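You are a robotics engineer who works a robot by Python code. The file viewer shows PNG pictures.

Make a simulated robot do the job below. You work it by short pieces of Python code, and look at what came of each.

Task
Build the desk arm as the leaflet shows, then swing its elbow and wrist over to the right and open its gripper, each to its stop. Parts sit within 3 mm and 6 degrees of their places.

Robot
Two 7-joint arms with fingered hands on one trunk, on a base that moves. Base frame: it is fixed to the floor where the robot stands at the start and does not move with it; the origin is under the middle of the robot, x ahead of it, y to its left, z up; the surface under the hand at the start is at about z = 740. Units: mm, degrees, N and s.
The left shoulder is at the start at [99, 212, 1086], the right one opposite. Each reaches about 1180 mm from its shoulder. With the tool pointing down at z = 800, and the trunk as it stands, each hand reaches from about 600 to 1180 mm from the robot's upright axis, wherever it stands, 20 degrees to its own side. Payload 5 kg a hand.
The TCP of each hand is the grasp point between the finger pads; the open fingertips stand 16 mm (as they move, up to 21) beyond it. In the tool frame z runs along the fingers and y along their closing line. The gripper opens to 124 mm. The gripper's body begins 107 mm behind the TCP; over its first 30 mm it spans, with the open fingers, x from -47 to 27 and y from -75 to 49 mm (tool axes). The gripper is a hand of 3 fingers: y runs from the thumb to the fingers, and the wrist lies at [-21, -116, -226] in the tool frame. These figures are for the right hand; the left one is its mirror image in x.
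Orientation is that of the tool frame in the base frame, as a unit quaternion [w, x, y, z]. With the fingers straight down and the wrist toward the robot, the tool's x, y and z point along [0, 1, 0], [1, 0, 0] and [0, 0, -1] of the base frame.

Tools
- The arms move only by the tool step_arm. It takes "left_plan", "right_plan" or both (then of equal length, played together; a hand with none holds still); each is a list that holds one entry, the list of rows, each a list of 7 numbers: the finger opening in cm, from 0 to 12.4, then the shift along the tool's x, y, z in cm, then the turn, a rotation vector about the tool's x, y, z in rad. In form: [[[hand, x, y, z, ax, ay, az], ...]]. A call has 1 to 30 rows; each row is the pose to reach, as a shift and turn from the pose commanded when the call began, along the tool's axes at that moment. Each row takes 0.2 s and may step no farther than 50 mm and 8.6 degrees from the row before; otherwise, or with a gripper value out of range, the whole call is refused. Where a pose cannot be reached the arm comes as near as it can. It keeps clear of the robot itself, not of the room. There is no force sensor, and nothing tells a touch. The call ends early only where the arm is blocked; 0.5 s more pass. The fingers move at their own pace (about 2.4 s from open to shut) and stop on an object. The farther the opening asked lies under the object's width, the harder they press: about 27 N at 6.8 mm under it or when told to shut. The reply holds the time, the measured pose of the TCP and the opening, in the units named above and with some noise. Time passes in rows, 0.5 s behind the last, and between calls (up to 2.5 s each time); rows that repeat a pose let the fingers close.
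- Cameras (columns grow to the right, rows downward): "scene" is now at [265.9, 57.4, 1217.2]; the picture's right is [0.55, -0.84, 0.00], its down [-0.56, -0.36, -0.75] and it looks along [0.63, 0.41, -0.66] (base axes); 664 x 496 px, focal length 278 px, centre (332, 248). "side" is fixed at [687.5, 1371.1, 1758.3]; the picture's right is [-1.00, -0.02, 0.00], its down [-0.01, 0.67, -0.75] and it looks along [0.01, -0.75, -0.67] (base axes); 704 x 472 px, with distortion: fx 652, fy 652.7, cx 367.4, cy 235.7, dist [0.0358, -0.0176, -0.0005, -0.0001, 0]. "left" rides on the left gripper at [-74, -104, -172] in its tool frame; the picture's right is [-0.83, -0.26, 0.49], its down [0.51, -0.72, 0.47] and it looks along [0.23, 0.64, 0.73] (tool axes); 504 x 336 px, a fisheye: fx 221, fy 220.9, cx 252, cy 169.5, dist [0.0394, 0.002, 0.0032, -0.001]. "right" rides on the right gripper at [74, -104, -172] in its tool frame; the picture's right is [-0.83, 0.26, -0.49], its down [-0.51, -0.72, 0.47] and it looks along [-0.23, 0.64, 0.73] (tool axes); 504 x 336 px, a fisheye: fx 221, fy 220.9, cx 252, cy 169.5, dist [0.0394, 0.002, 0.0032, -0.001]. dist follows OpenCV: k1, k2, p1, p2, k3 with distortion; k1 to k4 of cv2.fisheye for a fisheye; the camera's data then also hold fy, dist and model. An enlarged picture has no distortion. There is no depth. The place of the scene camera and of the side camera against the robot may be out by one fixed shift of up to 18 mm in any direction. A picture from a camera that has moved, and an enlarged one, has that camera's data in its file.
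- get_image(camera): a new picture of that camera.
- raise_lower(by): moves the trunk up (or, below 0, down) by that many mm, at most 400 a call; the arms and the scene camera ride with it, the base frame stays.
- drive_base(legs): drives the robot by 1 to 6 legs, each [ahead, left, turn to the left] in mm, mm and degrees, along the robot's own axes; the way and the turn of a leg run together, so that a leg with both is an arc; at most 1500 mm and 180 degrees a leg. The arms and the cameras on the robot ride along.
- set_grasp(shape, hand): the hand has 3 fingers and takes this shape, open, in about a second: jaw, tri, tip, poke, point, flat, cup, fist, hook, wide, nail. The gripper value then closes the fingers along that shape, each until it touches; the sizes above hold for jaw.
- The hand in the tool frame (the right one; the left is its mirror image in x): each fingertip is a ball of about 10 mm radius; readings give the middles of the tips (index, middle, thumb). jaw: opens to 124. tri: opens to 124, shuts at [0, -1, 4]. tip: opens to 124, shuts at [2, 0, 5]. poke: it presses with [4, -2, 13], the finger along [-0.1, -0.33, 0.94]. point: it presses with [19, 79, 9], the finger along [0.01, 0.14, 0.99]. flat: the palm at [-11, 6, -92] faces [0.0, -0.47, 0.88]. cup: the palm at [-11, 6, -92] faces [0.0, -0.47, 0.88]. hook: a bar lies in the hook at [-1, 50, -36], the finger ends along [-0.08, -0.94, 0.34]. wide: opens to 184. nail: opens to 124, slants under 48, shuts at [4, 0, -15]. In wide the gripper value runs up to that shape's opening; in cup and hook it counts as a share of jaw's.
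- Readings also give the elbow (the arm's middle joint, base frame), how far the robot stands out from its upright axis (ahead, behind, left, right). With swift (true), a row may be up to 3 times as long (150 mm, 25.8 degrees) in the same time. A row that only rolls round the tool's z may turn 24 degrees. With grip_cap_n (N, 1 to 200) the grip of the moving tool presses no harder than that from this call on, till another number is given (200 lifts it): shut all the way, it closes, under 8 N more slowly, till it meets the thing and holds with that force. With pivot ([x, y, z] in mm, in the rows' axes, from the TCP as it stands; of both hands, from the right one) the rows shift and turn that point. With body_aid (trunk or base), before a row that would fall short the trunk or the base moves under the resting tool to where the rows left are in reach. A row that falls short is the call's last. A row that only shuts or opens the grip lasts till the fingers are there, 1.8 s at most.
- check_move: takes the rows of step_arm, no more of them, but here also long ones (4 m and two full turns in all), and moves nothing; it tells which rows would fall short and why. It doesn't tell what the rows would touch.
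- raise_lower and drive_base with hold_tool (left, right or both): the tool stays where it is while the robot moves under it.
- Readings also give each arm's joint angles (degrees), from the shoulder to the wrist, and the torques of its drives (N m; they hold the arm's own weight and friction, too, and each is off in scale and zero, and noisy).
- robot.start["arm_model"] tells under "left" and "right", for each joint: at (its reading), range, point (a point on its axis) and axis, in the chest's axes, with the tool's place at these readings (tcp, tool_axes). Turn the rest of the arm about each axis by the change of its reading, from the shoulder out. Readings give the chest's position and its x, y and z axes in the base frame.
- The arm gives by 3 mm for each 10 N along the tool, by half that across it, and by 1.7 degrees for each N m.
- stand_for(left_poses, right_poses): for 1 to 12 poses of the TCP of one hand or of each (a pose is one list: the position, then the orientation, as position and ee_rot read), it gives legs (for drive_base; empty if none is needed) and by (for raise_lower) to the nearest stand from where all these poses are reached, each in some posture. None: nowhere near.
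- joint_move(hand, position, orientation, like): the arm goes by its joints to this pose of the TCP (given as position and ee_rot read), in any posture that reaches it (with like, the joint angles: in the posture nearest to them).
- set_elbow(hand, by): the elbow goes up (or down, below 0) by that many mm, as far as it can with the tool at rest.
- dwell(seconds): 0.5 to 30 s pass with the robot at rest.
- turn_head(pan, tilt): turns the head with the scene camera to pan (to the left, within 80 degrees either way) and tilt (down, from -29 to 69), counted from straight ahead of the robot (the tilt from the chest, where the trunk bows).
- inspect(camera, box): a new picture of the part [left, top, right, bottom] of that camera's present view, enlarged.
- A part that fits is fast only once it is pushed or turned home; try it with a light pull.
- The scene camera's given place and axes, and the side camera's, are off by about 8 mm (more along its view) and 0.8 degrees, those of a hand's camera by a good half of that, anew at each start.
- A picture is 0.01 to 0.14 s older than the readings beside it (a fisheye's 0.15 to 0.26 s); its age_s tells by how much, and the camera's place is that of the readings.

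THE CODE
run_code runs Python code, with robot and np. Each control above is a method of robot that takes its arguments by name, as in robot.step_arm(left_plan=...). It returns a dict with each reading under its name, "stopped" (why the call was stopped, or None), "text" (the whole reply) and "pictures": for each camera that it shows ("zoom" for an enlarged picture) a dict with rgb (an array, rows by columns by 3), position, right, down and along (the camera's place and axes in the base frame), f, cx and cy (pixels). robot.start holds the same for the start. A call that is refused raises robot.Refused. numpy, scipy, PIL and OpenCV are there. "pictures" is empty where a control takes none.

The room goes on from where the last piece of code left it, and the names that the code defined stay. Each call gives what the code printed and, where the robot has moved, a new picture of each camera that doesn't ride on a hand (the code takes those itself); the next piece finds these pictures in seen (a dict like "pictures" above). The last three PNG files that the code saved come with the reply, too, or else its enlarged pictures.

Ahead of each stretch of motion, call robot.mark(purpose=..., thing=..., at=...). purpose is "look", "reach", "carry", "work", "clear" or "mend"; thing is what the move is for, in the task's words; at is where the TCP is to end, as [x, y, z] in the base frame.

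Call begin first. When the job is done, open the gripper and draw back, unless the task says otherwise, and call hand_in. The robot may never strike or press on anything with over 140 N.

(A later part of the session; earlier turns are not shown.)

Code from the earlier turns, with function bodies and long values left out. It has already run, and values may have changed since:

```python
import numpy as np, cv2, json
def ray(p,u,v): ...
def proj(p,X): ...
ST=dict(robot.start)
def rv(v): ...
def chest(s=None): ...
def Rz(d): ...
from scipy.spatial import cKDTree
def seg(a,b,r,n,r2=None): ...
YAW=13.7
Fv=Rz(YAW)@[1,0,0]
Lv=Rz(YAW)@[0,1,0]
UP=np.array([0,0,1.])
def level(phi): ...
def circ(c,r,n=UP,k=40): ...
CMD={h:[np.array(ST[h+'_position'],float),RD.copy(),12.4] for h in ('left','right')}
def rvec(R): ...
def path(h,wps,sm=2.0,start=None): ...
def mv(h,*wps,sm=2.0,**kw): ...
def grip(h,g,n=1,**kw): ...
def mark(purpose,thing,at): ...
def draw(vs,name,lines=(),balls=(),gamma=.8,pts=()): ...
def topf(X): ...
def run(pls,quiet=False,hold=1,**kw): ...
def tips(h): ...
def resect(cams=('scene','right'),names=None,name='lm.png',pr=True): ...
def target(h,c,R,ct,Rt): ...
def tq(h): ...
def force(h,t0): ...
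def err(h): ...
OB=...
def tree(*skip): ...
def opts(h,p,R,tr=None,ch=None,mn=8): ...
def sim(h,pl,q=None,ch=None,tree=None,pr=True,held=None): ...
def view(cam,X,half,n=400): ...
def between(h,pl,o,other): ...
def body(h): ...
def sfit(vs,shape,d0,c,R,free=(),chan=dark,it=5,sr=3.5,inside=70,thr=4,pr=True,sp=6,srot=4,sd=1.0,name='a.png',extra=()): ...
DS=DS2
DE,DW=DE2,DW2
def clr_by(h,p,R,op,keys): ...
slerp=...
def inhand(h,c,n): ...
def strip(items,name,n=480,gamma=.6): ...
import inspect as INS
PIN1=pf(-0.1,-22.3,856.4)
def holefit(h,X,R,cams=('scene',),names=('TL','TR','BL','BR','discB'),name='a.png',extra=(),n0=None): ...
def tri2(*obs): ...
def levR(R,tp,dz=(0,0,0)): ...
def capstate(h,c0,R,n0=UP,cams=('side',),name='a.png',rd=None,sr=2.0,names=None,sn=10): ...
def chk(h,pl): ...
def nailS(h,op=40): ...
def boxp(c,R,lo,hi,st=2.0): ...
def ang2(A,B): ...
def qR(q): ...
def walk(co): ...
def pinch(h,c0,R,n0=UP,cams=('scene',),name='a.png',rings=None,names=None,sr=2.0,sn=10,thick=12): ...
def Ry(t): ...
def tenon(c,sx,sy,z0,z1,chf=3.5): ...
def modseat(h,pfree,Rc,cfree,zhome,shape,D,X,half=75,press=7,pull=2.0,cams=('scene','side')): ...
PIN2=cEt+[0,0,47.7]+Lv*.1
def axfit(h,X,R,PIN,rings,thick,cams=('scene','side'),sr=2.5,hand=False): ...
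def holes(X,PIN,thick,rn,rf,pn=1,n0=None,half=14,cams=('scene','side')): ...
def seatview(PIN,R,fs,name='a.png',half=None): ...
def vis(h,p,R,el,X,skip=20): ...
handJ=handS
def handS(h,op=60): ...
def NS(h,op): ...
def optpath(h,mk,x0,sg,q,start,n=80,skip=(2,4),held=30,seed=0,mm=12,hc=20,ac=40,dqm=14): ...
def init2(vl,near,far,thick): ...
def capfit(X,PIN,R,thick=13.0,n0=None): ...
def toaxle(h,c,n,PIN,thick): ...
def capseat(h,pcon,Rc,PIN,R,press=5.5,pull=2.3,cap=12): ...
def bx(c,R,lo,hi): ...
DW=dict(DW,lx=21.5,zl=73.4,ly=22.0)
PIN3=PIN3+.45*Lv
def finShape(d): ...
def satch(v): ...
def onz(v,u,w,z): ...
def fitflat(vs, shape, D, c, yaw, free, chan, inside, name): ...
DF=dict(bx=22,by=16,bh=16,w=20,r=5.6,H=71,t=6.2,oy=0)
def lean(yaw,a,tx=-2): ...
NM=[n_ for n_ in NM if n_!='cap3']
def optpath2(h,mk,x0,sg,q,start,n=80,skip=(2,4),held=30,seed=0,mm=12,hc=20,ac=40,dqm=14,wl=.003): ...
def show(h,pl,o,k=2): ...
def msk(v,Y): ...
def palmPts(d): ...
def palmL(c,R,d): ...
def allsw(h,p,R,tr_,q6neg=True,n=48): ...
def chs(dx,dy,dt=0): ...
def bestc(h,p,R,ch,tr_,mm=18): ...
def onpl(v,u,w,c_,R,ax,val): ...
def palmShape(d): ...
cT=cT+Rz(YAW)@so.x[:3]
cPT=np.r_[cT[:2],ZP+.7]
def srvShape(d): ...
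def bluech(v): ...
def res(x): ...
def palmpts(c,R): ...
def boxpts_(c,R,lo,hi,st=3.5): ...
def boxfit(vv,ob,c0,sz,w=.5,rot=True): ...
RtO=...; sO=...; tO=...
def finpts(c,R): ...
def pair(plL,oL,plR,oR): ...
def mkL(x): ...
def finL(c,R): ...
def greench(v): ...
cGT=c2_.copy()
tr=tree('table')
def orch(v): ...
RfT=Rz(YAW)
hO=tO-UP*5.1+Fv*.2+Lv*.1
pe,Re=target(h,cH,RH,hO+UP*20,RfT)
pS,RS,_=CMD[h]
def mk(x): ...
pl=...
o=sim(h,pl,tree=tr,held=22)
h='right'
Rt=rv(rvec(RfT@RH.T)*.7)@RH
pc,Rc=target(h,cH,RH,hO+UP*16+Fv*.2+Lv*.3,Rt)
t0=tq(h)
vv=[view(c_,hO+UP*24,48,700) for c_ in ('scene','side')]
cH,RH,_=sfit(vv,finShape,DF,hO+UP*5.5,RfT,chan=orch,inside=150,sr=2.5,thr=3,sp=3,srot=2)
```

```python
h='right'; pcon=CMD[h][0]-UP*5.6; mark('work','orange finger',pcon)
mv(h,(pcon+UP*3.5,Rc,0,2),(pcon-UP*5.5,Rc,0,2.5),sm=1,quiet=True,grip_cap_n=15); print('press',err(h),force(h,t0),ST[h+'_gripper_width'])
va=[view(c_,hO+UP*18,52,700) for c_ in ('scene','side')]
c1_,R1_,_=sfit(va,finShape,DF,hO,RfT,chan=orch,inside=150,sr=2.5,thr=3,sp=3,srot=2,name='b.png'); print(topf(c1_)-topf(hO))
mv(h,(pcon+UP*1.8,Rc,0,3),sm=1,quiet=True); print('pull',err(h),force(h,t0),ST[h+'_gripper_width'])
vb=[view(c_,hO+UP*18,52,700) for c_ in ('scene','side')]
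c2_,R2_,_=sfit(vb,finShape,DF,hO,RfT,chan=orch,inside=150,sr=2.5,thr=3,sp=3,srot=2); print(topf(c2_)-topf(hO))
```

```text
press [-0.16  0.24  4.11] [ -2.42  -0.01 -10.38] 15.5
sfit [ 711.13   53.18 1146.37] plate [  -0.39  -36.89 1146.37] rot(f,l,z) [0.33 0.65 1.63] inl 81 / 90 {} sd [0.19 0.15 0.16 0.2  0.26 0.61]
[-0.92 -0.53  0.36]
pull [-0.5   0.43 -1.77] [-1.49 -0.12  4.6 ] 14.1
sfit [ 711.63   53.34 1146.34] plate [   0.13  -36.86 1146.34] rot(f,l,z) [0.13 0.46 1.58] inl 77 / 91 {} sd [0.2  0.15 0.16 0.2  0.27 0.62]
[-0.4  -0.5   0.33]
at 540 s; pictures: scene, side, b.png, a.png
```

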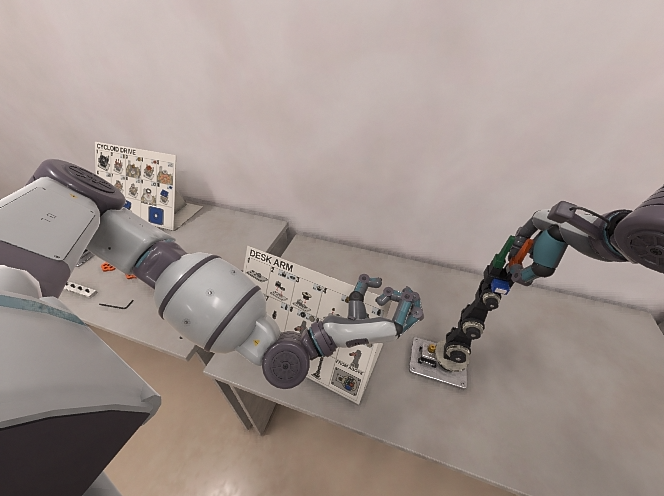

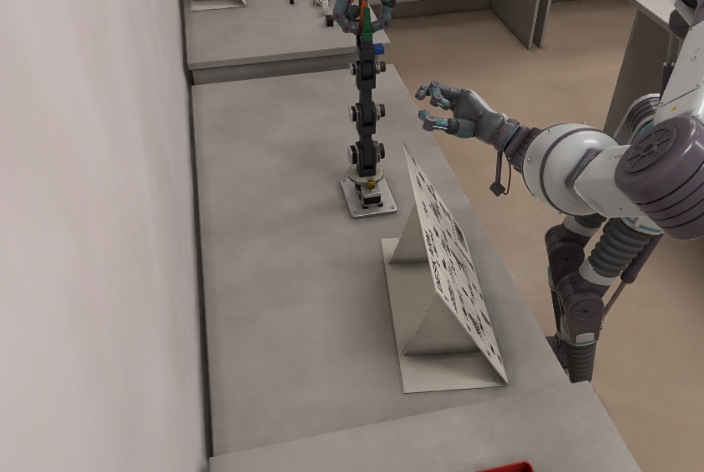

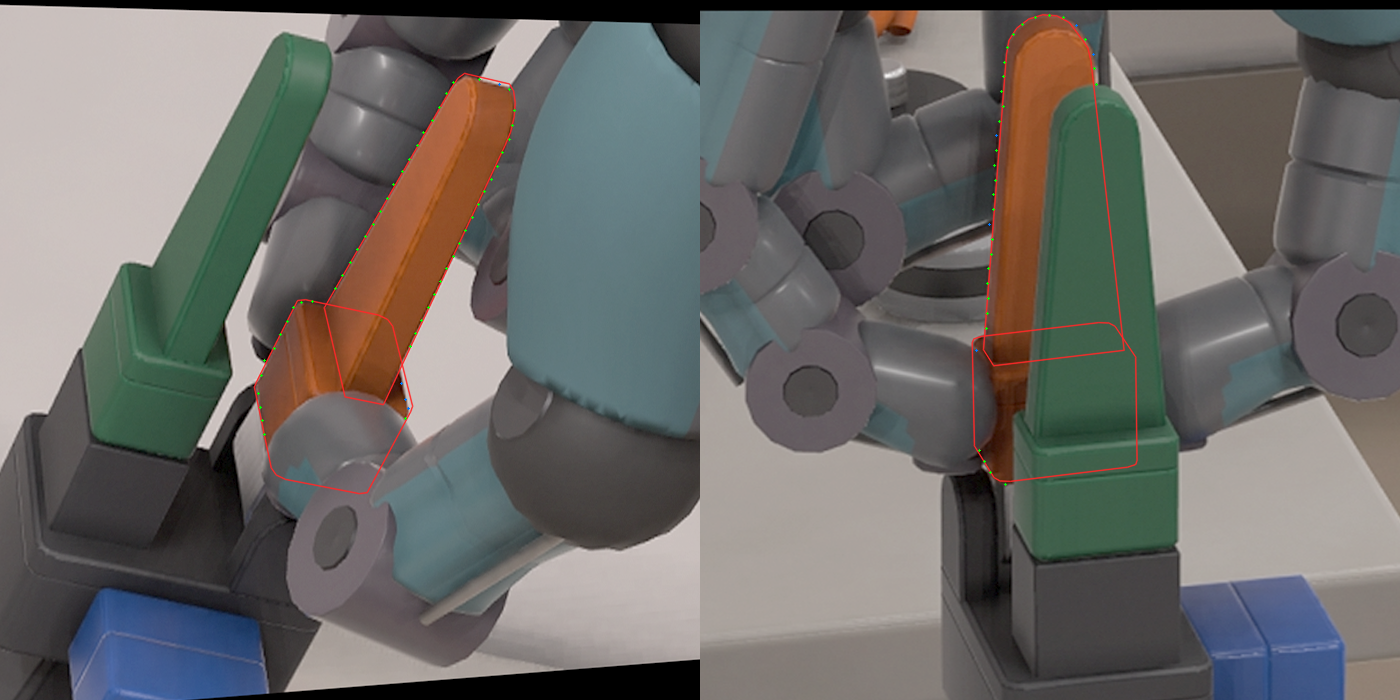

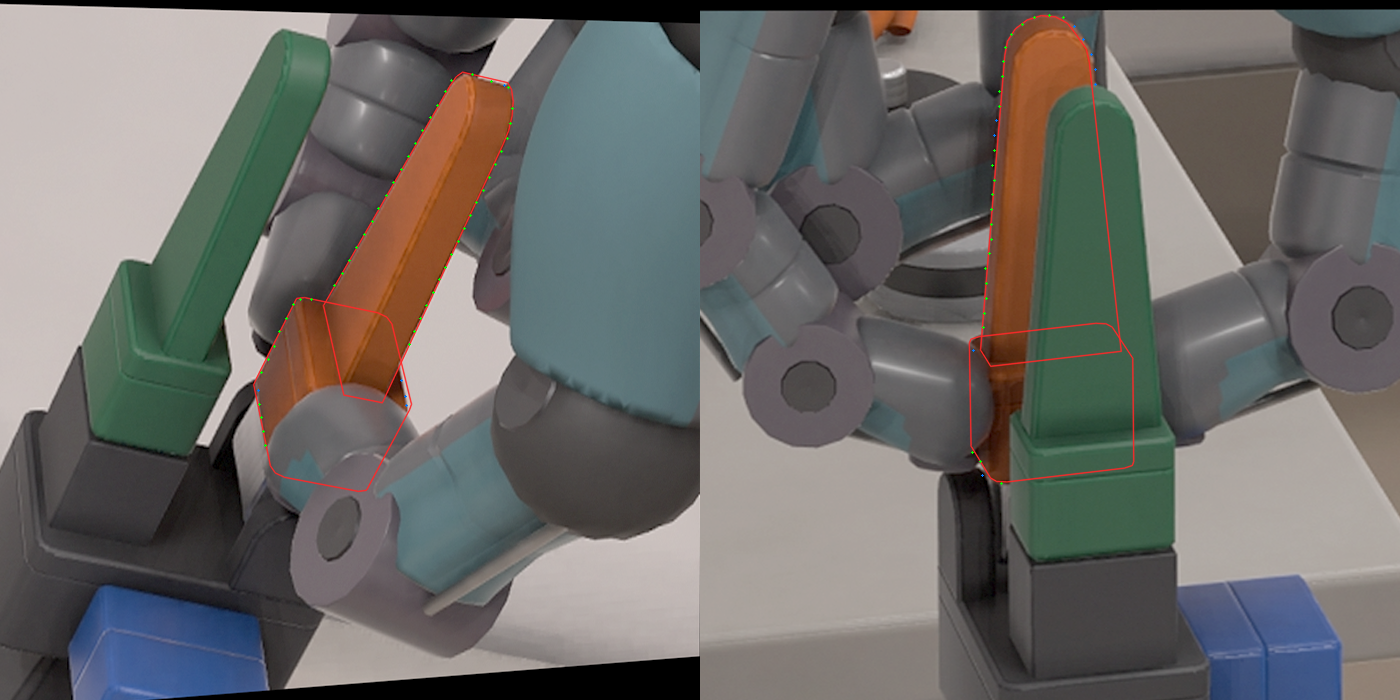

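```python
cOT=c2_.copy(); OB['orangeT']=finpts(np.r_[hO[:2],cGT[2]],Rz(YAW)); tr=tree('table')
print(DS,DE,DW); print([topf(x) for x in (PIN1,PIN2,PIN3,cT)])
def dot(X,r=3.3,cam='scene',half=13,n=260):
    """bright dot of a cap near X; returns its place on the plane through X"""
    v=view(cam,X,half,n); g=cv2.GaussianBlur(v['rgb'].astype(np.float32).mean(2),(0,0),1.5)
    A0=cv2.contourArea(proj(v,circ(X,r,Fv)).astype(np.float32)); best=None
    for th in (85,100,70,120,60):
        k,lab,st,ce=cv2.connectedComponentsWithStats((g>th).astype(np.uint8))
        for i in range(1,k):
            if .65<st[i,4]/A0<1.45 and st[i,0]>0 and st[i,1]>0 and st[i,0]+st[i,2]<n and st[i,1]+st[i,3]<n and st[i,4]>.6*st[i,2]*st[i,3]:
                s=abs(np.log(st[i,4]/A0))
                if best is None or s<best[0]: best=(s,ce[i])
    if best is None: return None,v
    o,d=ray(v,*(best[1]+.5)); return o+d*((X-o)@Fv)/(d@Fv),v
D0={}; vs=[]
for k,PN in (('s',PIN1),('e',PIN2),('w',PIN3)):
    X,v=dot(PN-Fv*42.55,{'s':5.6,'e':4.4,'w':3.3}[k]); vs.append(v); D0[k]=X; print(k,None if X is None else topf(X)-topf(PN))
draw(vs,'a.png',gamma=.7)
vv=[view('scene',np.r_[cT[:2],1010],190,1000)]; draw(vv,'b.png',gamma=.65)
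```

```text
{'bx': np.float64(39.78391449881491), 'by': np.float64(44.933929383616295), 'bh': 20, 'lx': np.float64(21.738567420973975), 'ly': np.float64(31.707466229819563), 'lw': np.float64(52.78168371463554), 'zl': 115.6, 'zp': np.float64(53.63763367682882), 'rc': np.float64(30.019028913567208)} {'bx': np.float64(40.24523964927477), 'by': np.float64(37.63836949567459), 'bh': np.float64(20.58963802924185), 'lx': np.float64(21.518065422276614), 'ly': np.float64(26.26554723292239), 'lw': np.float64(41.06769565373311), 'zl': np.float64(113.92785410716493), 'zp': np.float64(47.6587173985969), 'rc': np.float64(23.73027433337111)} {'bx': np.float64(39.651930904585974), 'by': np.float64(31.6021420759479), 'bh': np.float64(22.704074345047378), 'lx': 21.5, 'ly': 22.0, 'lw': np.float64(28.98092577903592), 'zl': 73.4, 'zp': np.float64(42.1326780859026), 'rc': np.float64(17.723294842307737)}
[array([ -0.1, -22.3, 856.4]), array([ -0.1, -22.2, 966.8]), array([  -0.1 ,  -21.85, 1075.2 ]), array([   0.62,  -22.39, 1105.59])]
s [-42.55  -0.12  -0.13]
e [-42.55   0.02   0.01]
w [-42.55  -0.04   0.08]
at 540 s; pictures: a.png, b.png
```

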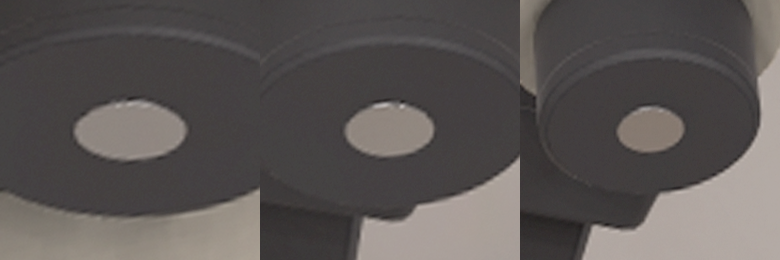

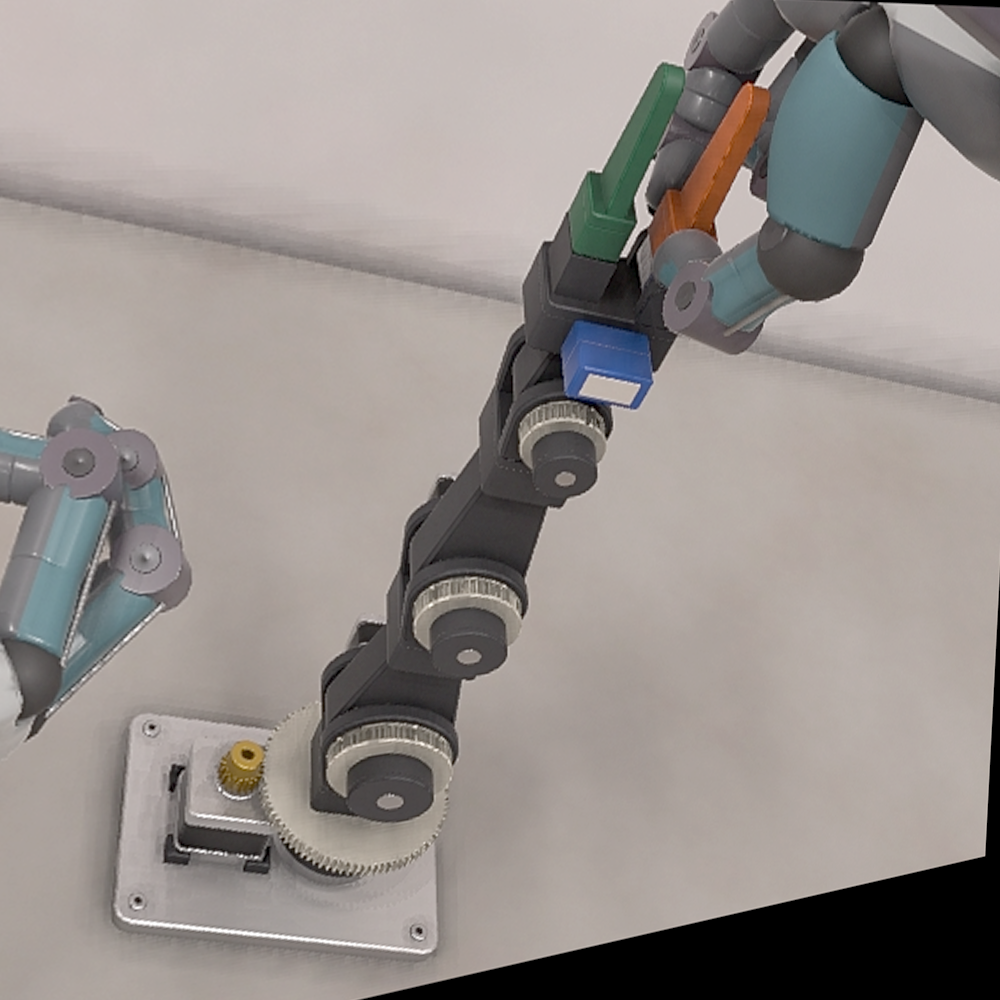

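```python
A0=np.r_[PIN2[:2],0.]
def PT(f,l,z): return A0+Fv*f+Lv*l+UP*z
PING=PT(0,-14.2,cPT[2]+30.5)
def rot(PN,a):
    R=rv(Fv*np.radians(a)); return R,PN-R@PN
def comp(A,B): return A[0]@B[0],A[0]@B[1]+A[1]
def links(th):
    Ts=rot(PIN1,th[0]); Te=comp(Ts,rot(PIN2,th[1])); Tw=comp(Te,rot(PIN3,th[2])); Tg=comp(Tw,rot(PING,th[3])); return Ts,Te,Tw,Tg
ap=lambda T,X:X@T[0].T+T[1]
OB0=dict(OB); zz=lambda k,lo,hi:OB0[k][(OB0[k][:,2]>=lo)&(OB0[k][:,2]<hi)]
print({k:(OB0[k][:,2].min().round(),OB0[k][:,2].max().round()) for k in OB0})
GE=np.vstack([zz('elbT',992,2000),zz('wrT',0,1094),OB0['disc3'],OB0['cap3'],boxpts_(PT(0,0,0),Rz(YAW),[20,-14,1061],[42,14,1089])])
GW=np.vstack([zz('wrT',1094,1106),OB0['palmT'],OB0['srvT'],OB0['greenT']]); GG=OB0['orangeT']
GS=np.vstack([zz('elbT',0,992)]+[v for k,v in OB0.items() if k not in ('elbT','wrT','disc3','cap3','palmT','srvT','greenT','orangeT','table')])
def armtree(th):
    Ts,Te,Tw,Tg=links(th); return cKDTree(np.vstack([GS,ap(Te,GE),ap(Tw,GW),ap(Tg,GG)]))
def OS(op=100):
    g=op/2+9.5
    H=np.vstack([seg([1,g,4.5],[4,g+8,-20],10,3,11),seg([4,g+8,-20],[8,g+8,-52],11,4,12),seg([8,g+8,-52],[10,42,-95],12,5,14),
      seg([0,-g,2.5],[0,-g-6,-25],11,3,13),seg([0,-g-6,-25],[0,-g+2,-62],13,4,15),NS('right',40)[:0],
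      seg([-13,-4,-62],[-14,4,-42],9.5,3,9.5),seg([-14,4,-41],[-14,40,-39],12,4,12),seg([-14,40,-39],[-20,42,-95],12,5,13)])
    return np.vstack([H,handJ('right',op)[-16:]])
itip=np.array([1,59.5,4.5]); Rp0=level(180)@rv([np.radians(28),0,0])
def pushpose(X,roll,tip=None):
    R=rv(Fv*np.radians(roll))@Rp0; return X-R@(itip if tip is None else tip),R
XE=PT(-5,25.8,1046); XW=PT(-3,31.9,1137); XG=PT(-3,-1.1,1198)
def hclr(p,R,th,skip=2):
    H=OS(); d=armtree(th).query(H[:,:3]@R.T+p)[0]-H[:,3]; return int(d[skip:].min()),H[skip+d[skip:].argmin(),:3].round().astype(int).tolist()
for te,tw,which in [(0,0,1),(45,0,1),(90,0,1),(60,0,2),(60,60,2),(90,0,2),(90,90,2),(60,60,3),(90,90,3)]:
    th=(0,te,tw,0); T=links(th); X=ap(T[which],[None,XE,XW,XG][which]); p,R=pushpose(X,te+tw)
    print(te,tw,which,p.round(),hclr(p,R,th),[o for o in opts('right',p,R,tr) if o[0][1]<90])
```

```text
{'leaf': (np.float64(741.0), np.float64(1004.0)), 'tt': (np.float64(760.0), np.float64(817.0)), 'motor': (np.float64(750.0), np.float64(812.0)), 'wall': (np.float64(740.0), np.float64(1500.0)), 'tower': (np.float64(803.0), np.float64(932.0)), 'table': (np.float64(740.0), np.float64(740.0)), 'next': (np.float64(790.0), np.float64(790.0)), 'disc1': (np.float64(830.0), np.float64(883.0)), 'elbT': (np.float64(919.0), np.float64(1047.0)), 'disc2': (np.float64(946.0), np.float64(988.0)), 'wrT': (np.float64(1033.0), np.float64(1120.0)), 'disc3': (np.float64(1060.0), np.float64(1090.0)), 'cap3': (np.float64(1064.0), np.float64(1086.0)), 'palmT': (np.float64(1106.0), np.float64(1157.0)), 'srvT': (np.float64(1109.0), np.float64(1124.0)), 'greenT': (np.float64(1146.0), np.float64(1217.0)), 'orangeT': (np.float64(1146.0), np.float64(1217.0))}
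0 0 1 [ 678.   35. 1047.] (8, [-14, 28, -40]) [([-7, -5, -11, 130, 26, -31, -121], 906, 14, 198), ([89, 39, -130, 130, 138, 81, -152], 1294, 14, 198)]
45 0 1 [ 690.  -13. 1006.] (8, [-14, 28, -40]) [([-7, -2, -4, 125, 51, -23, -95], 903, 19, 213), ([-7, -2, -4, 125, -129, 23, 85], 903, 19, 213)]
90 0 1 [691. -19. 942.] (8, [-14, 28, -40]) [([66, 50, -114, 116, -64, -77, 123], 1186, 28, 213), ([66, 50, -114, 116, 116, 77, -57], 1186, 28, 213)]
60 0 2 [ 712.  -94. 1036.] (17, [4, 68, -20]) [([-3, 3, 5, 125, 58, -26, -78], 899, 19, 246), ([-3, 3, 5, 125, -122, 26, 102], 899, 19, 246)]
60 60 2 [707. -75. 974.] (17, [4, 68, -20]) [([18, 52, -51, 116, -71, -46, 142], 1069, 27, 235), ([71, 56, -117, 116, 120, 76, -23], 1227, 27, 235)]
90 0 2 [ 715. -107.  948.] (17, [4, 68, -20]) [([60, 60, -104, 113, -70, -66, 131], 1203, 30, 254), ([60, 60, -104, 113, 110, 66, -49], 1203, 30, 254)]
90 90 2 [696. -28. 904.] (17, [4, 68, -20]) [([60, 46, -112, 108, -55, -79, -146], 1145, 25, 209), ([51, 48, -101, 108, 122, 74, 30], 1119, 36, 209)]
60 60 3 [ 716. -111.  914.] (3, [4, 68, -20]) [([-6, 10, 1, 108, 125, -8, -84], 908, 32, 257), ([56, 57, -103, 108, 111, 69, -18], 1178, 36, 257)]
90 90 3 [688.   4. 843.] (3, [4, 68, -20]) [([60, 37, -119, 99, -53, -85, -141], 1118, 27, 200), ([39, 42, -91, 99, 115, 70, 29], 1051, 44, 200)]
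at 540 s; pictures: none, as the robot has not moved
```

```python
h='right'; p0,R0_,_=CMD[h]
def arc(th0,th1,which,X,rollf,n):
    out=[]
    for t in np.linspace(0,1,n+1)[1:]:
        th=np.array(th0)+(np.array(th1)-np.array(th0))*t; T=links(th); p,R=pushpose(ap(T[which],X),rollf(th[0]+th[1]+th[2])); out.append((p,R,10))
    return out
def appr(r0,x):
    pa_,Ra_=pushpose(XE+Lv*7,r0)
    return path(h,[(p0+UP*9-Lv*14,R0_,3.8,8),(p0+UP*14-Lv*55,R0_,3.8,20),(x[0:3],rv(x[3:6]*.01)@slerp(R0_,Ra_,.6),10,40),(pa_-Fv*55+Lv*6,Ra_,10,35),(pa_,Ra_,10,15)],start=(p0,R0_,3.8),sm=2)
for r0,k in [(0,1),(-20,1),(0,.7),(25,.6),(-25,.9),(40,.5)]:
    rf=lambda a:r0+k*a; pl=appr(r0,np.array([640,-50,1090,0,0,0.])); o=sim(h,pl,tree=tr,pr=False); s='r0 %d k %.1f appr m %d dq %d %s'%(r0,k,min(a[3] for a in o),max(a[6] for a in o),o[-1][0].round())
    for te,tw in ((60,60),(90,90)):
        q2=arc((0,0,0,0),(0,te,0,0),1,XE,rf,15)+arc((0,te,0,0),(0,te,tw,0),2,XW,rf,15); o2=sim(h,q2,q=o[-1][0],tree=tr,pr=False)
        s+='\n    %d: m %d dq %d minq6 %d err %.1f mid %s end %s el %s'%(te,min(a[3] for a in o2),max(a[6] for a in o2[:15]+o2[16:]),min(abs(a[0][5]) for a in o2),max(a[2] for a in o2),o2[14][0].round(),o2[-1][0].round(),o2[-1][1].round())
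    print(s)
```

```text
r0 0 k 1.0 appr m 0 dq 7 [  64.   47. -101.  129.  -46.  -67.   11.]
    60: m 14 dq 5 minq6 54 err 0.0 mid [ 50.  55. -90. 122. -65. -60.  84.] end [ 43.  58. -82. 116. -67. -62. 149.] el [ 272. -510. 1148.]
    90: m 0 dq 31 minq6 8 err 19.5 mid [ 44.  52. -87. 116. -70. -63. 117.] end [ -7. -21.  14. 107. -99.  23. 173.] el [ 30.  38. 930.]
r0 -20 k 1.0 appr m 0 dq 7 [  73.   44. -109.  131.  -40.  -72.   -6.]
    60: m 13 dq 4 minq6 53 err 0.0 mid [ 59.  56. -99. 124. -61. -61.  66.] end [ 51.  60. -92. 116. -68. -63. 135.] el [ 291. -519. 1180.]
    90: m 1 dq 23 minq6 20 err 42.0 mid [ 52.  54. -96. 117. -69. -64. 101.] end [ -6.  22. -20. 106. -86. -21. 171.] el [  35. -291.  933.]
r0 0 k 0.7 appr m 0 dq 7 [  64.   47. -101.  129.  -46.  -67.   11.]
    60: m 14 dq 3 minq6 51 err 0.1 mid [ 54.  56. -93. 123. -62. -58.  66.] end [ 48.  61. -88. 116. -71. -58. 120.] el [ 276. -525. 1180.]
    90: m 9 dq 5 minq6 56 err 0.0 mid [ 49.  55. -91. 117. -70. -60.  93.] end [ 39.  49. -86. 103. -74. -65. 162.] el [ 284. -462. 1088.]
r0 25 k 0.6 appr m 0 dq 10 [ 53.  47. -91. 127. -53. -62.  35.]
    60: m 16 dq 3 minq6 52 err 0.2 mid [ 45.  54. -84. 122. -66. -58.  83.] end [ 40.  60. -79. 116. -71. -57. 130.] el [ 258. -518. 1152.]
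    90: m 5 dq 5 minq6 55 err 0.0 mid [ 40.  53. -82. 116. -71. -59. 106.] end [ 32.  48. -78. 103. -76. -61. 166.] el [ 257. -456. 1067.]
r0 -25 k 0.9 appr m 0 dq 6 [  75.   43. -112.  131.  -38.  -74.  -10.]
    60: m 12 dq 4 minq6 52 err 0.0 mid [  63.   56. -103.  125.  -59.  -61.   55.] end [ 56.  61. -97. 116. -70. -61. 121.] el [ 296. -525. 1199.]
    90: m 2 dq 13 minq6 58 err 0.1 mid [  56.   55. -100.  118.  -68.  -63.   88.] end [ 33.  48. -78. 104. -74. -62. 170.] el [ 260. -456. 1067.]
r0 40 k 0.5 appr m 1 dq 11 [ 47.  47. -85. 126. -57. -60.  50.]
    60: m 17 dq 3 minq6 52 err 0.2 mid [ 40.  53. -79. 121. -67. -57.  91.] end [ 37.  59. -74. 116. -71. -55. 132.] el [ 248. -515. 1140.]
    90: m 8 dq 4 minq6 54 err 0.1 mid [ 37.  52. -78. 116. -72. -58. 111.] end [ 30.  48. -74. 103. -77. -60. 163.] el [ 246. -455. 1061.]
at 540 s; pictures: none, as the robot has not moved
```

```python
rollf=lambda a:.65*a
_handS=handS
def handS(h,op=60):
    if h=='right' and op>70: return OS(op)
    return _handS(h,op)
paE,RaE=pushpose(XE+Lv*6,0)
def mk(x):
    return [(p0+UP*9-Lv*14,R0_,3.8,8),(p0+UP*14-Lv*55,R0_,3.8,20),(x[0:3],rv(x[3:6]*.01)@slerp(R0_,RaE,.6),10,40),(paE-Fv*x[6]-Lv*x[7]+UP*x[8],rv(x[9:12]*.01)@RaE,10,35),(paE-Fv*25+Lv*6,RaE,10,20),(paE,RaE,10,12)]
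res_=[]
for seed in (0,1):
    pl,x1=optpath2(h,mk,[700,-110,1040,0,0,0,62,25,-20,0,0,0],np.array([20,20,25,15,15,15,5,12,15,8,8,8.]),None,(p0,R0_,3.8),n=180,skip=(5,5),seed=seed,mm=9,hc=18,ac=60,dqm=14,held=22)
    res_.append((pl,x1))
```

```text
[688.4, -74.3, 1031.0, 8.6, -2.8, -1.3, 61.7, 33.9, -25.2, 4.2, -2.3, 8.5] m 9 hand 19 arm 142 err 0.2 dq 9 rows 28 len 364 [ 56.  47. -92. 129. -46. -63.   7.]
[704.8, -85.3, 1056.2, 0.5, -37.1, 12.1, 55.5, 37.5, -24.8, 0.3, 2.7, 7.2] m 9 hand 19 arm 142 err 0.3 dq 10 rows 28 len 362 [ 54.  47. -90. 129. -46. -62.   6.]
at 540 s; pictures: none, as the robot has not moved
```

```python
pl,x1=res_[0]; o=sim(h,pl,tree=tr,held=22); show(h,pl,o,1); print(between(h,pl,o,body('left'))); chk(h,pl)
for X in (PIN2-Fv*42,PIN3-Fv*42,XE): print(vis(h,paE,RaE,o[-1][1],X))
```

```text
right 28 rows; end q [ 56.  47. -92. 129. -46. -63.   7.] elbow [ 368. -449. 1143.] maxerr 0.2 margin 9 hand 3 arm 142 dq 9
[ 715.   54. 1146.] [-0.01  0.23 -0.97] [ 72.  44. -62. 122.  50. -79.  65.] [ 444. -429. 1230.] 21 3 142 0
[ 716.   51. 1148.] [-0.01  0.23 -0.97] [ 72.  44. -62. 122.  50. -79.  65.] [ 443. -432. 1232.] 21 3 145 0
[ 718.   43. 1152.] [-0.01  0.23 -0.97] [ 72.  45. -61. 122.  51. -78.  64.] [ 439. -437. 1235.] 21 4 150 0
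[ 721.   29. 1155.] [-0.01  0.23 -0.97] [ 72.  46. -61. 122.  52. -77.  63.] [ 432. -446. 1239.] 21 11 158 1
[ 724.   13. 1156.] [ 0.    0.22 -0.98] [ 72.  48. -60. 122.  53. -76.  61.] [ 423. -456. 1242.] 21 39 166 1
[ 725.   -1. 1150.] [ 0.04  0.18 -0.98] [ 71.  50. -61. 123.  51. -75.  59.] [ 414. -465. 1244.] 20 50 168 2
[ 721.  -10. 1138.] [ 0.11  0.11 -0.99] [ 71.  51. -63. 125.  45. -75.  56.] [ 405. -473. 1242.] 18 50 166 5
[ 717.  -18. 1125.] [ 0.19  0.03 -0.98] [ 70.  52. -65. 128.  39. -74.  54.] [ 396. -478. 1239.] 16 41 164 6
[ 713.  -27. 1110.] [ 0.27 -0.04 -0.96] [ 68.  53. -67. 130.  32. -73.  52.] [ 387. -485. 1235.] 14 36 166 7
[ 709.  -35. 1097.] [ 0.36 -0.1  -0.93] [ 67.  54. -70. 132.  24. -71.  49.] [ 376. -490. 1230.] 12 33 171 7
[ 704.  -43. 1083.] [ 0.44 -0.16 -0.88] [ 65.  55. -72. 133.  16. -70.  47.] [ 365. -496. 1224.] 10 28 180 8
[ 700.  -52. 1068.] [ 0.52 -0.21 -0.83] [ 63.  57. -75. 134.   7. -68.  45.] [ 352. -502. 1218.] 9 28 189 8
[ 696.  -60. 1055.] [ 0.6  -0.25 -0.76] [ 61.  58. -77. 135.  -1. -66.  43.] [ 339. -508. 1212.] 9 28 193 8
[ 691.  -67. 1041.] [ 0.68 -0.28 -0.68] [ 59.  59. -80. 135. -11. -64.  41.] [ 326. -513. 1206.] 9 31 201 9
[ 684.  -68. 1033.] [ 0.74 -0.3  -0.6 ] [ 57.  59. -82. 135. -19. -63.  39.] [ 317. -515. 1199.] 9 32 211 8
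[ 676.  -62. 1029.] [ 0.8  -0.31 -0.51] [ 55.  59. -84. 135. -27. -63.  37.] [ 314. -513. 1192.] 9 23 221 7
[ 667.  -52. 1028.] [ 0.86 -0.3  -0.42] [ 54.  58. -86. 135. -34. -62.  33.] [ 312. -510. 1184.] 9 18 229 7
[ 657.  -42. 1027.] [ 0.9  -0.29 -0.32] [ 53.  58. -88. 134. -40. -61.  30.] [ 310. -508. 1177.] 9 20 237 6
[ 648.  -32. 1025.] [ 0.94 -0.27 -0.23] [ 53.  57. -91. 134. -47. -60.  27.] [ 309. -506. 1172.] 10 21 246 6
[ 639.  -22. 1024.] [ 0.96 -0.23 -0.13] [ 52.  57. -93. 133. -53. -59.  24.] [ 307. -505. 1168.] 10 26 255 6
[ 632.  -12. 1024.] [ 0.98 -0.2  -0.05] [ 52.  57. -94. 133. -57. -58.  21.] [ 308. -502. 1164.] 11 32 260 4
[ 631.    1. 1027.] [ 0.98 -0.18  0.  ] [ 52.  55. -95. 132. -58. -58.  17.] [ 317. -494. 1159.] 11 30 256 3
[ 638.   16. 1034.] [ 0.98 -0.2   0.01] [ 53.  53. -95. 132. -54. -60.  12.] [ 332. -480. 1150.] 11 20 244 4
[ 646.   30. 1041.] [ 0.97 -0.22  0.  ] [ 54.  50. -94. 132. -50. -63.   9.] [ 348. -465. 1143.] 11 11 230 3
[ 656.   38. 1046.] [ 0.97 -0.24  0.  ] [ 55.  48. -93. 131. -48. -64.   7.] [ 359. -454. 1140.] 12 8 218 2
[ 667.   40. 1047.] [ 0.97 -0.24 -0.  ] [ 56.  48. -93. 130. -47. -63.   7.] [ 365. -451. 1142.] 13 6 206 1
[ 674.   41. 1047.] [ 0.97 -0.24 -0.  ] [ 56.  47. -93. 130. -46. -63.   7.] [ 367. -450. 1143.] 14 5 200 0
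[ 677.   41. 1047.] [ 0.97 -0.24 -0.  ] [ 56.  47. -92. 129. -46. -63.   7.] [ 368. -449. 1143.] 14 4 197 0
48.68071283134883
every row is in reach
right fingertips at the last pose, as now bent (base frame): [[667.0, 59.0, 1042.0], [607.0, 54.0, 1060.0], [656.0, 24.0, 1044.0]]
{'scene': -2, 'side': 90}
{'scene': 58, 'side': 59}
{'scene': 57, 'side': 98}
at 540 s; pictures: scene, side
```

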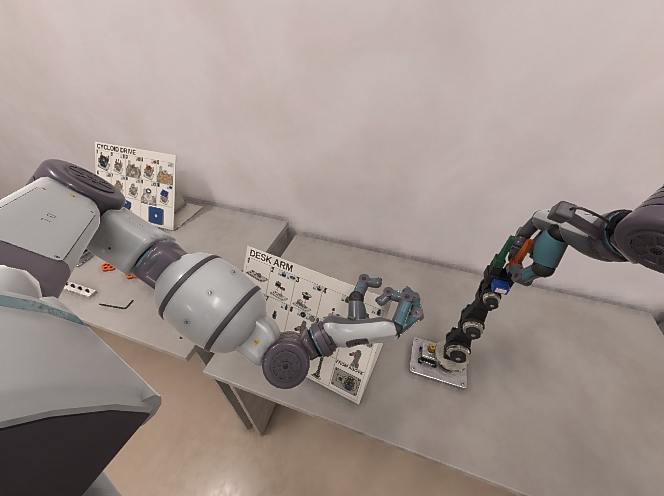

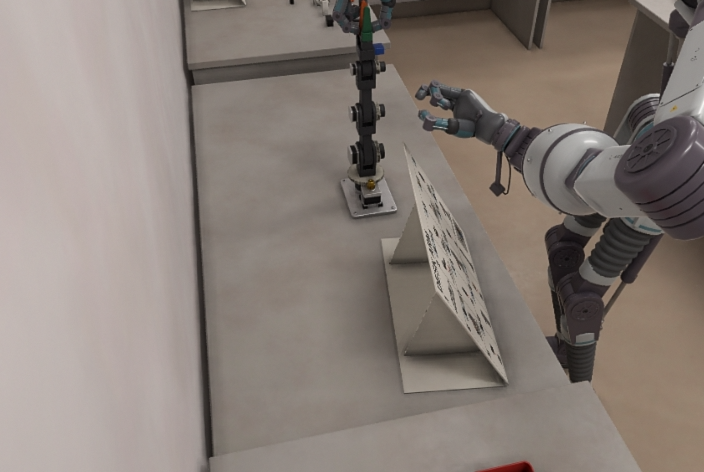

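```python
h='right'; mark('clear','orange finger',p0+UP*14-Lv*55)
grip(h,3.8,n=1,hold=0,quiet=True,grip_cap_n=200)
mark('reach','desk arm elbow',paE)
run({h:pl},hold=1)
resect(('scene','side','left'),names=NM)
tp=tips(h); print([(topf(t)-topf(A0)).round(1) for t in tp])
vv=[view('scene',PT(-20,0,1080),150,800),view('left',PT(-20,0,1020),190,800)]
draw(vv,'a.png',[circ(PN-Fv*42.55,4,Fv) for PN in (PIN1,PIN2,PIN3)],tp,gamma=.65)
vs=[]
for cam in ('scene','left'):
    for k,PN in (('e',PIN2),('w',PIN3)):
        X,v=dot(PN-Fv*42.55,{'e':4.4,'w':3.3}[k],cam); vs.append(v); print(cam,k,None if X is None else topf(X)-topf(PN))
vs+=[view(c_,XE,25,260) for c_ in ('scene','side')]
draw(vs,'b.png',[],tp[:1],gamma=.7)
```

```text
right t 547.1 cmd [ 676.55   40.53 1047.  ] err(f,l,z) [-0.37 -0.28 -0.27] rot [0.  0.  0.5] w 100.3 
  q [ 56.  48. -92. 129. -46. -62.   8.] el [ 368. -451. 1145.] tips [[-0.1, 59.2, 5.2], [-12.6, -4.3, -56.7], [-0.3, -60.9, 4.7]]
scene dev [-0.05 -0.   -0.05  0.   -0.01  0.01] {'TL': 0.2, 'BL': 0.1, 'BR': 0.1}
side dev [ 0.   -0.02  0.03  0.01  0.    0.01] {'TL': 0.2, 'TR': 0.1, 'BL': 0.2}
left no landmarks
[array([  -5.2,   30.8, 1047.4]), array([ -89.5,    3.1, 1059.9]), array([ -61.2,  -75.4, 1047.5])]
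scene e None
scene w [-42.55   0.15   0.02]
left e None
left w None
at 547 s; pictures: scene, side, lm.png, a.png, b.png
```

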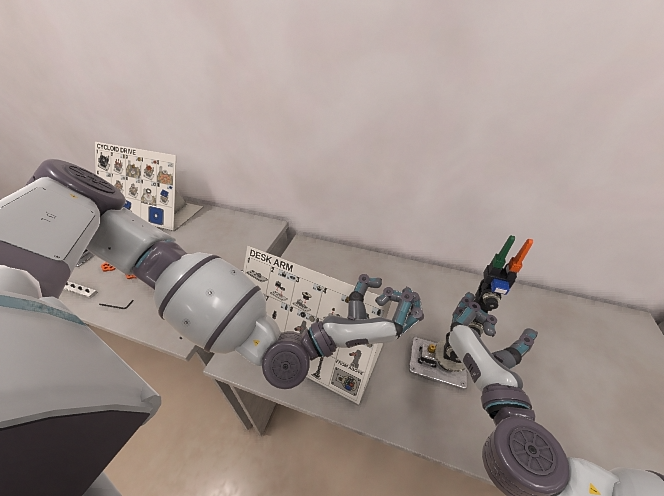

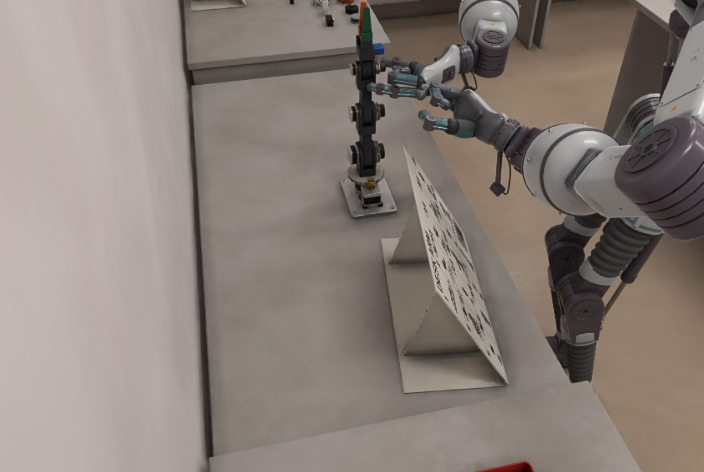

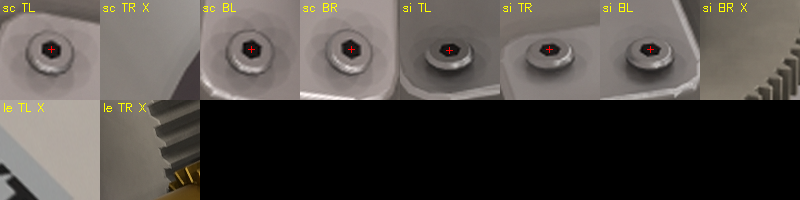

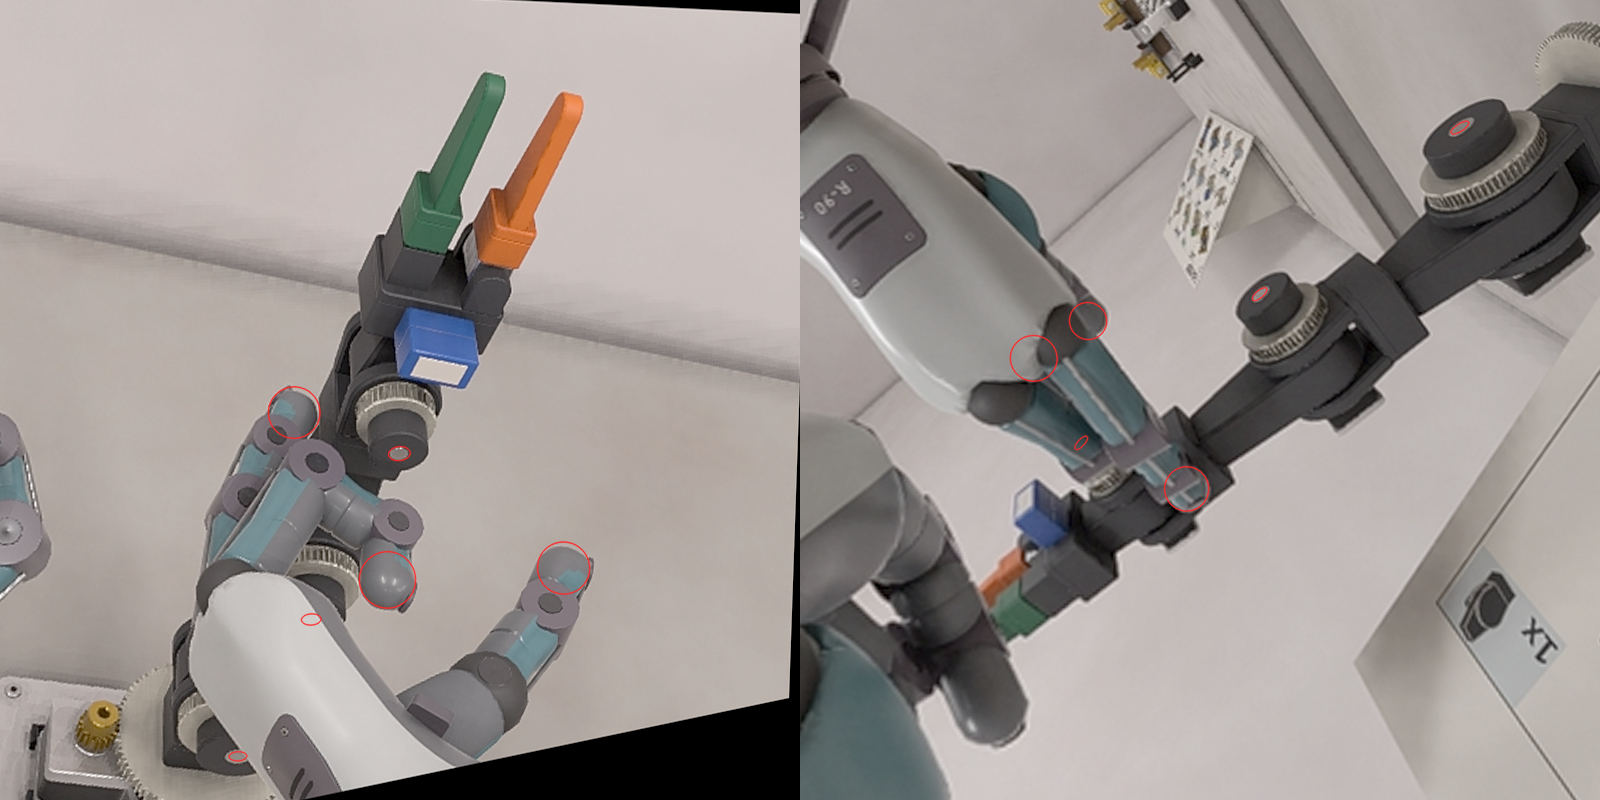

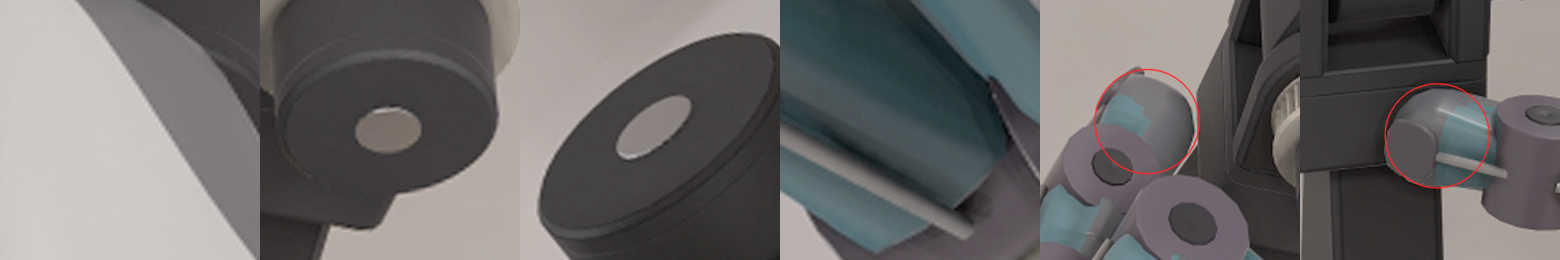

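```python
exec(INS.getsource(dot).replace("st[i,4]>.6*st[i,2]*st[i,3]","st[i,4]>.5*st[i,2]*st[i,3]").replace("(85,100,70,120,60)","(85,100,70,120,60,50,140)")) if 0 else None
def dot(X,r=3.3,cam='scene',half=13,n=260):
    v=view(cam,X,half,n); g=cv2.GaussianBlur(v['rgb'].astype(np.float32).mean(2),(0,0),1.5)
    A_=cv2.contourArea(proj(v,circ(X,r,Fv)).astype(np.float32)); best=None
    for th in (85,100,70,120,60,50):
        k,lab,st,ce=cv2.connectedComponentsWithStats((g>th).astype(np.uint8))
        for i in range(1,k):
            if .55<st[i,4]/A_<1.5 and st[i,0]>0 and st[i,1]>0 and st[i,0]+st[i,2]<n and st[i,1]+st[i,3]<n and st[i,4]>.5*st[i,2]*st[i,3]:
                s=abs(np.log(st[i,4]/A_))
                if best is None or s<best[0]: best=(s,ce[i])
    if best is None: return None,v
    o,d=ray(v,*(best[1]+.5)); return o+d*((X-o)@Fv)/(d@Fv),v
E0L,_=dot(PIN2-Fv*42.55,4.2,'left',18); print(topf(E0L)-topf(PIN2))
GP=[m@Rz(YAW).T+cGT for m in finShape(DF)]; OP=[m@Rz(YAW).T+np.r_[hO[:2],cGT[2]] for m in finShape(DF)]
def fitang(th,j,parts,chan,rng=14):
    th=np.array(th,float); cen=ap(links(th)[j],np.vstack(parts).mean(0)); v=view('scene',cen,62,500); M=chan(v)<140
    def sc(a):
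        t=th.copy(); t[j]=a; T=links(t)[j]; im=np.zeros(M.shape,np.uint8)
        for m in parts: cv2.fillConvexPoly(im,np.round((cv2.convexHull(proj(v,ap(T,m)).astype(np.float32))[:,0]-.5)*16).astype(np.int32),1,8,4)
        return (M&(im>0)).sum()
    A=th[j]+np.arange(-rng,rng+.1,1.); a=A[np.argmax([sc(x) for x in A])]; A=a+np.arange(-1.5,1.51,.25); s=np.array([sc(x) for x in A],float); w=np.maximum(s-(s.max()-.01*M.sum()),0)
    return float((A*w).sum()/w.sum()),s.max()/max(M.sum(),1)
aL=lambda d:float(np.degrees(np.arctan2(-(d@Lv),d[2])))
def angles(th,fing=True,pr=True):
    th=np.array(th,float); note=''
    X,_=dot(ap(links(th)[0],PIN2)-Fv*42.55,4.2,'left',20)
    if X is not None: th[0]=aL(PIN2+(X-E0L)-PIN1)
    else: note+=' no elbow dot'
    T=links(th); X,_=dot(ap(T[1],PIN3)-Fv*42.55,3.3,'scene',24,400)
    if X is not None: d=X-ap(T[0],PIN2); th[1]=aL(d)-aL(PIN3-PIN2)-th[0]; note+=' r %.1f'%np.linalg.norm(d-Fv*(d@Fv))
    else: note+=' no wrist dot'
    if fing:
        th[2],s1=fitang(th,2,GP,greench); th[3],s2=fitang(th,3,OP,orch); note+=' fit %.2f %.2f'%(s1,s2)
    if pr: print('angles',th.round(1),note)
    return th
TH=angles((0,0,0,0))
h='right'; itip=np.array([-.1,59.2,5.2]); XE=PT(-5,25.8+1.0,1045)
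t0=tq(h); mark('work','desk arm elbow',pushpose(ap(links((0,60,0,0))[1],XE),rollf(60))[0])
run({h:arc((0,-3,0,0),(0,8,0,0),1,XE,rollf,5)},hold=1,grip_cap_n=8); print(force(h,t0))
TH=angles((0,6,0,0))
```

```text
[-42.55  -0.1   -0.32]
angles [-0.   0.   0.5 -0.1]  r 108.4 fit 0.98 0.99
right t 548.8 cmd [ 679.79   25.53 1043.35] err(f,l,z) [-0.26  2.74 -1.13] rot [-0.2  0.1  0.6] w 99.7 
  q [ 55.  49. -91. 129. -48. -60.  14.] el [ 349. -463. 1147.] tips [[1.0, 62.8, 4.5], [-12.6, -4.3, -56.7], [-0.3, -60.9, 4.7]]
[ 0.39 -6.71  0.21]
angles [-2.4  5.1 -2.1 -0.1]  r 108.9 fit 0.98 0.99
at 549 s; pictures: scene, side, 3456_zoom.png, 3458_zoom.png, 3460_zoom.png
```

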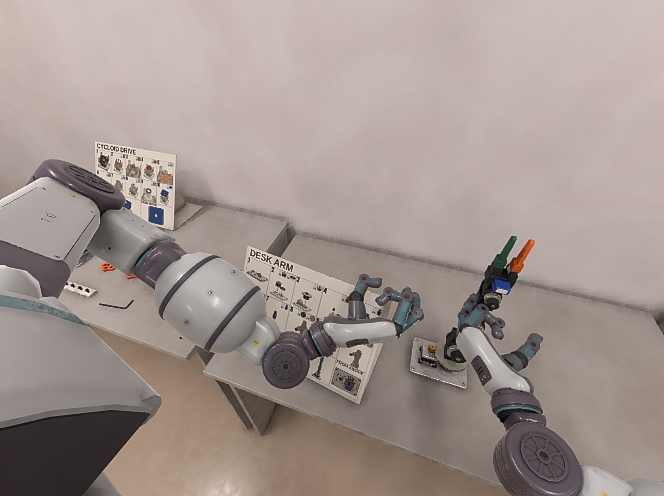

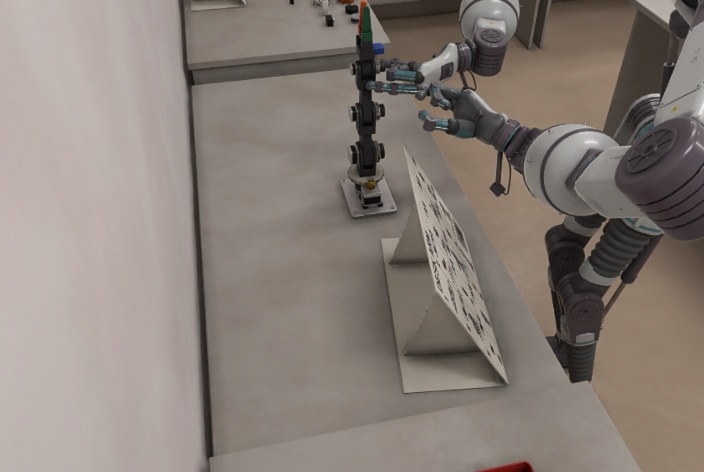

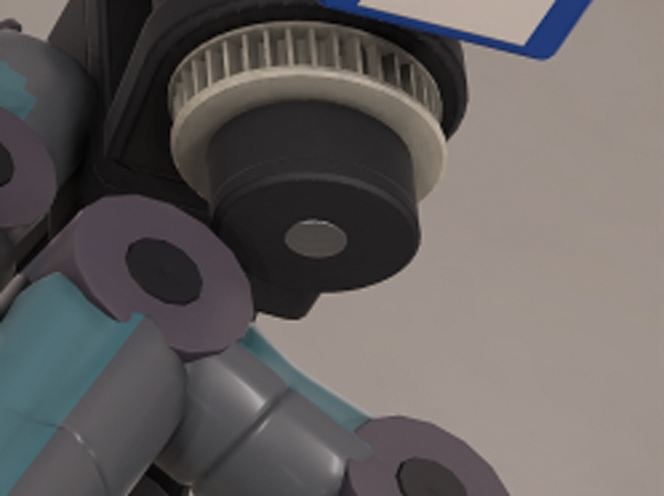

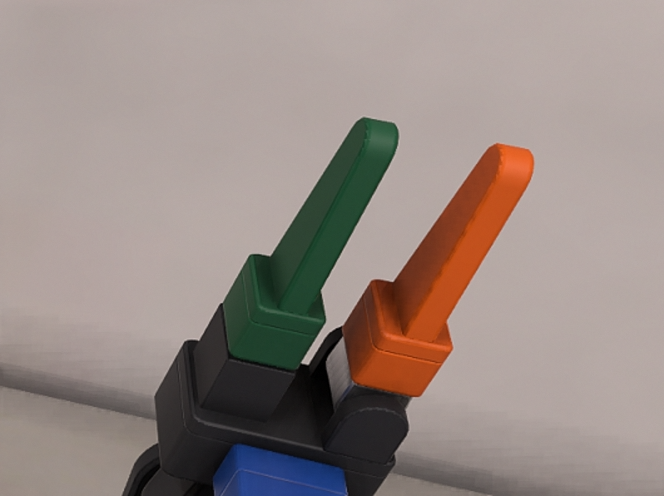

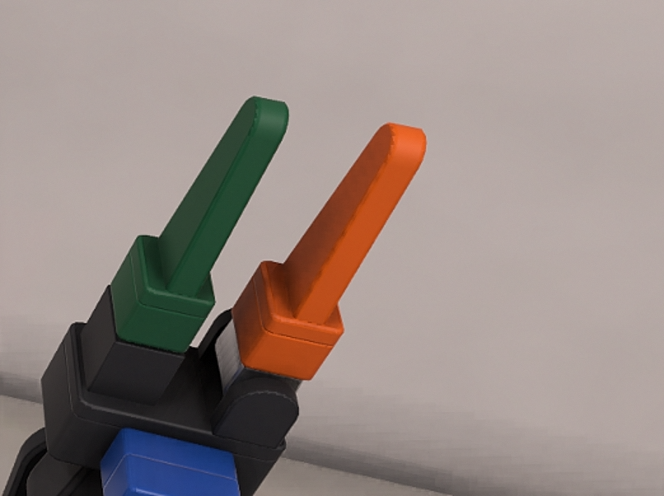

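```python
vs=[]
for i in range(3):
    X,v=dot(PIN2-Fv*42.55,4.2,'left',20,400); X1,v1=dot(PIN1-Fv*42.55,5.4,'left',20,400); print(None if X is None else topf(X)-topf(PIN2),None if X1 is None else topf(X1)-topf(PIN1))
vs=[v,v1]+[view(c_,XE,25,400) for c_ in ('scene','side')]
draw(vs,'b.png',[circ(PN-Fv*42.55,4,Fv) for PN in (PIN1,PIN2)],tips('right')[:1],gamma=.7); print(chest(),ST['left_position'])
```

```text
[-42.55   4.31  -1.19] [-42.55   4.87   0.19]
[-42.55   4.32  -1.19] [-42.55   4.88   0.19]
[-42.55   4.32  -1.2 ] [-42.55   4.88   0.19]
(array([  83.6,   90.9, 1378.3]), array([[ 0.99, -0.  ,  0.13],
       [ 0.  ,  1.  ,  0.  ],
       [-0.13, -0.  ,  0.99]])) [608.8, 242.9, 1094.2]
at 549 s; pictures: b.png
```

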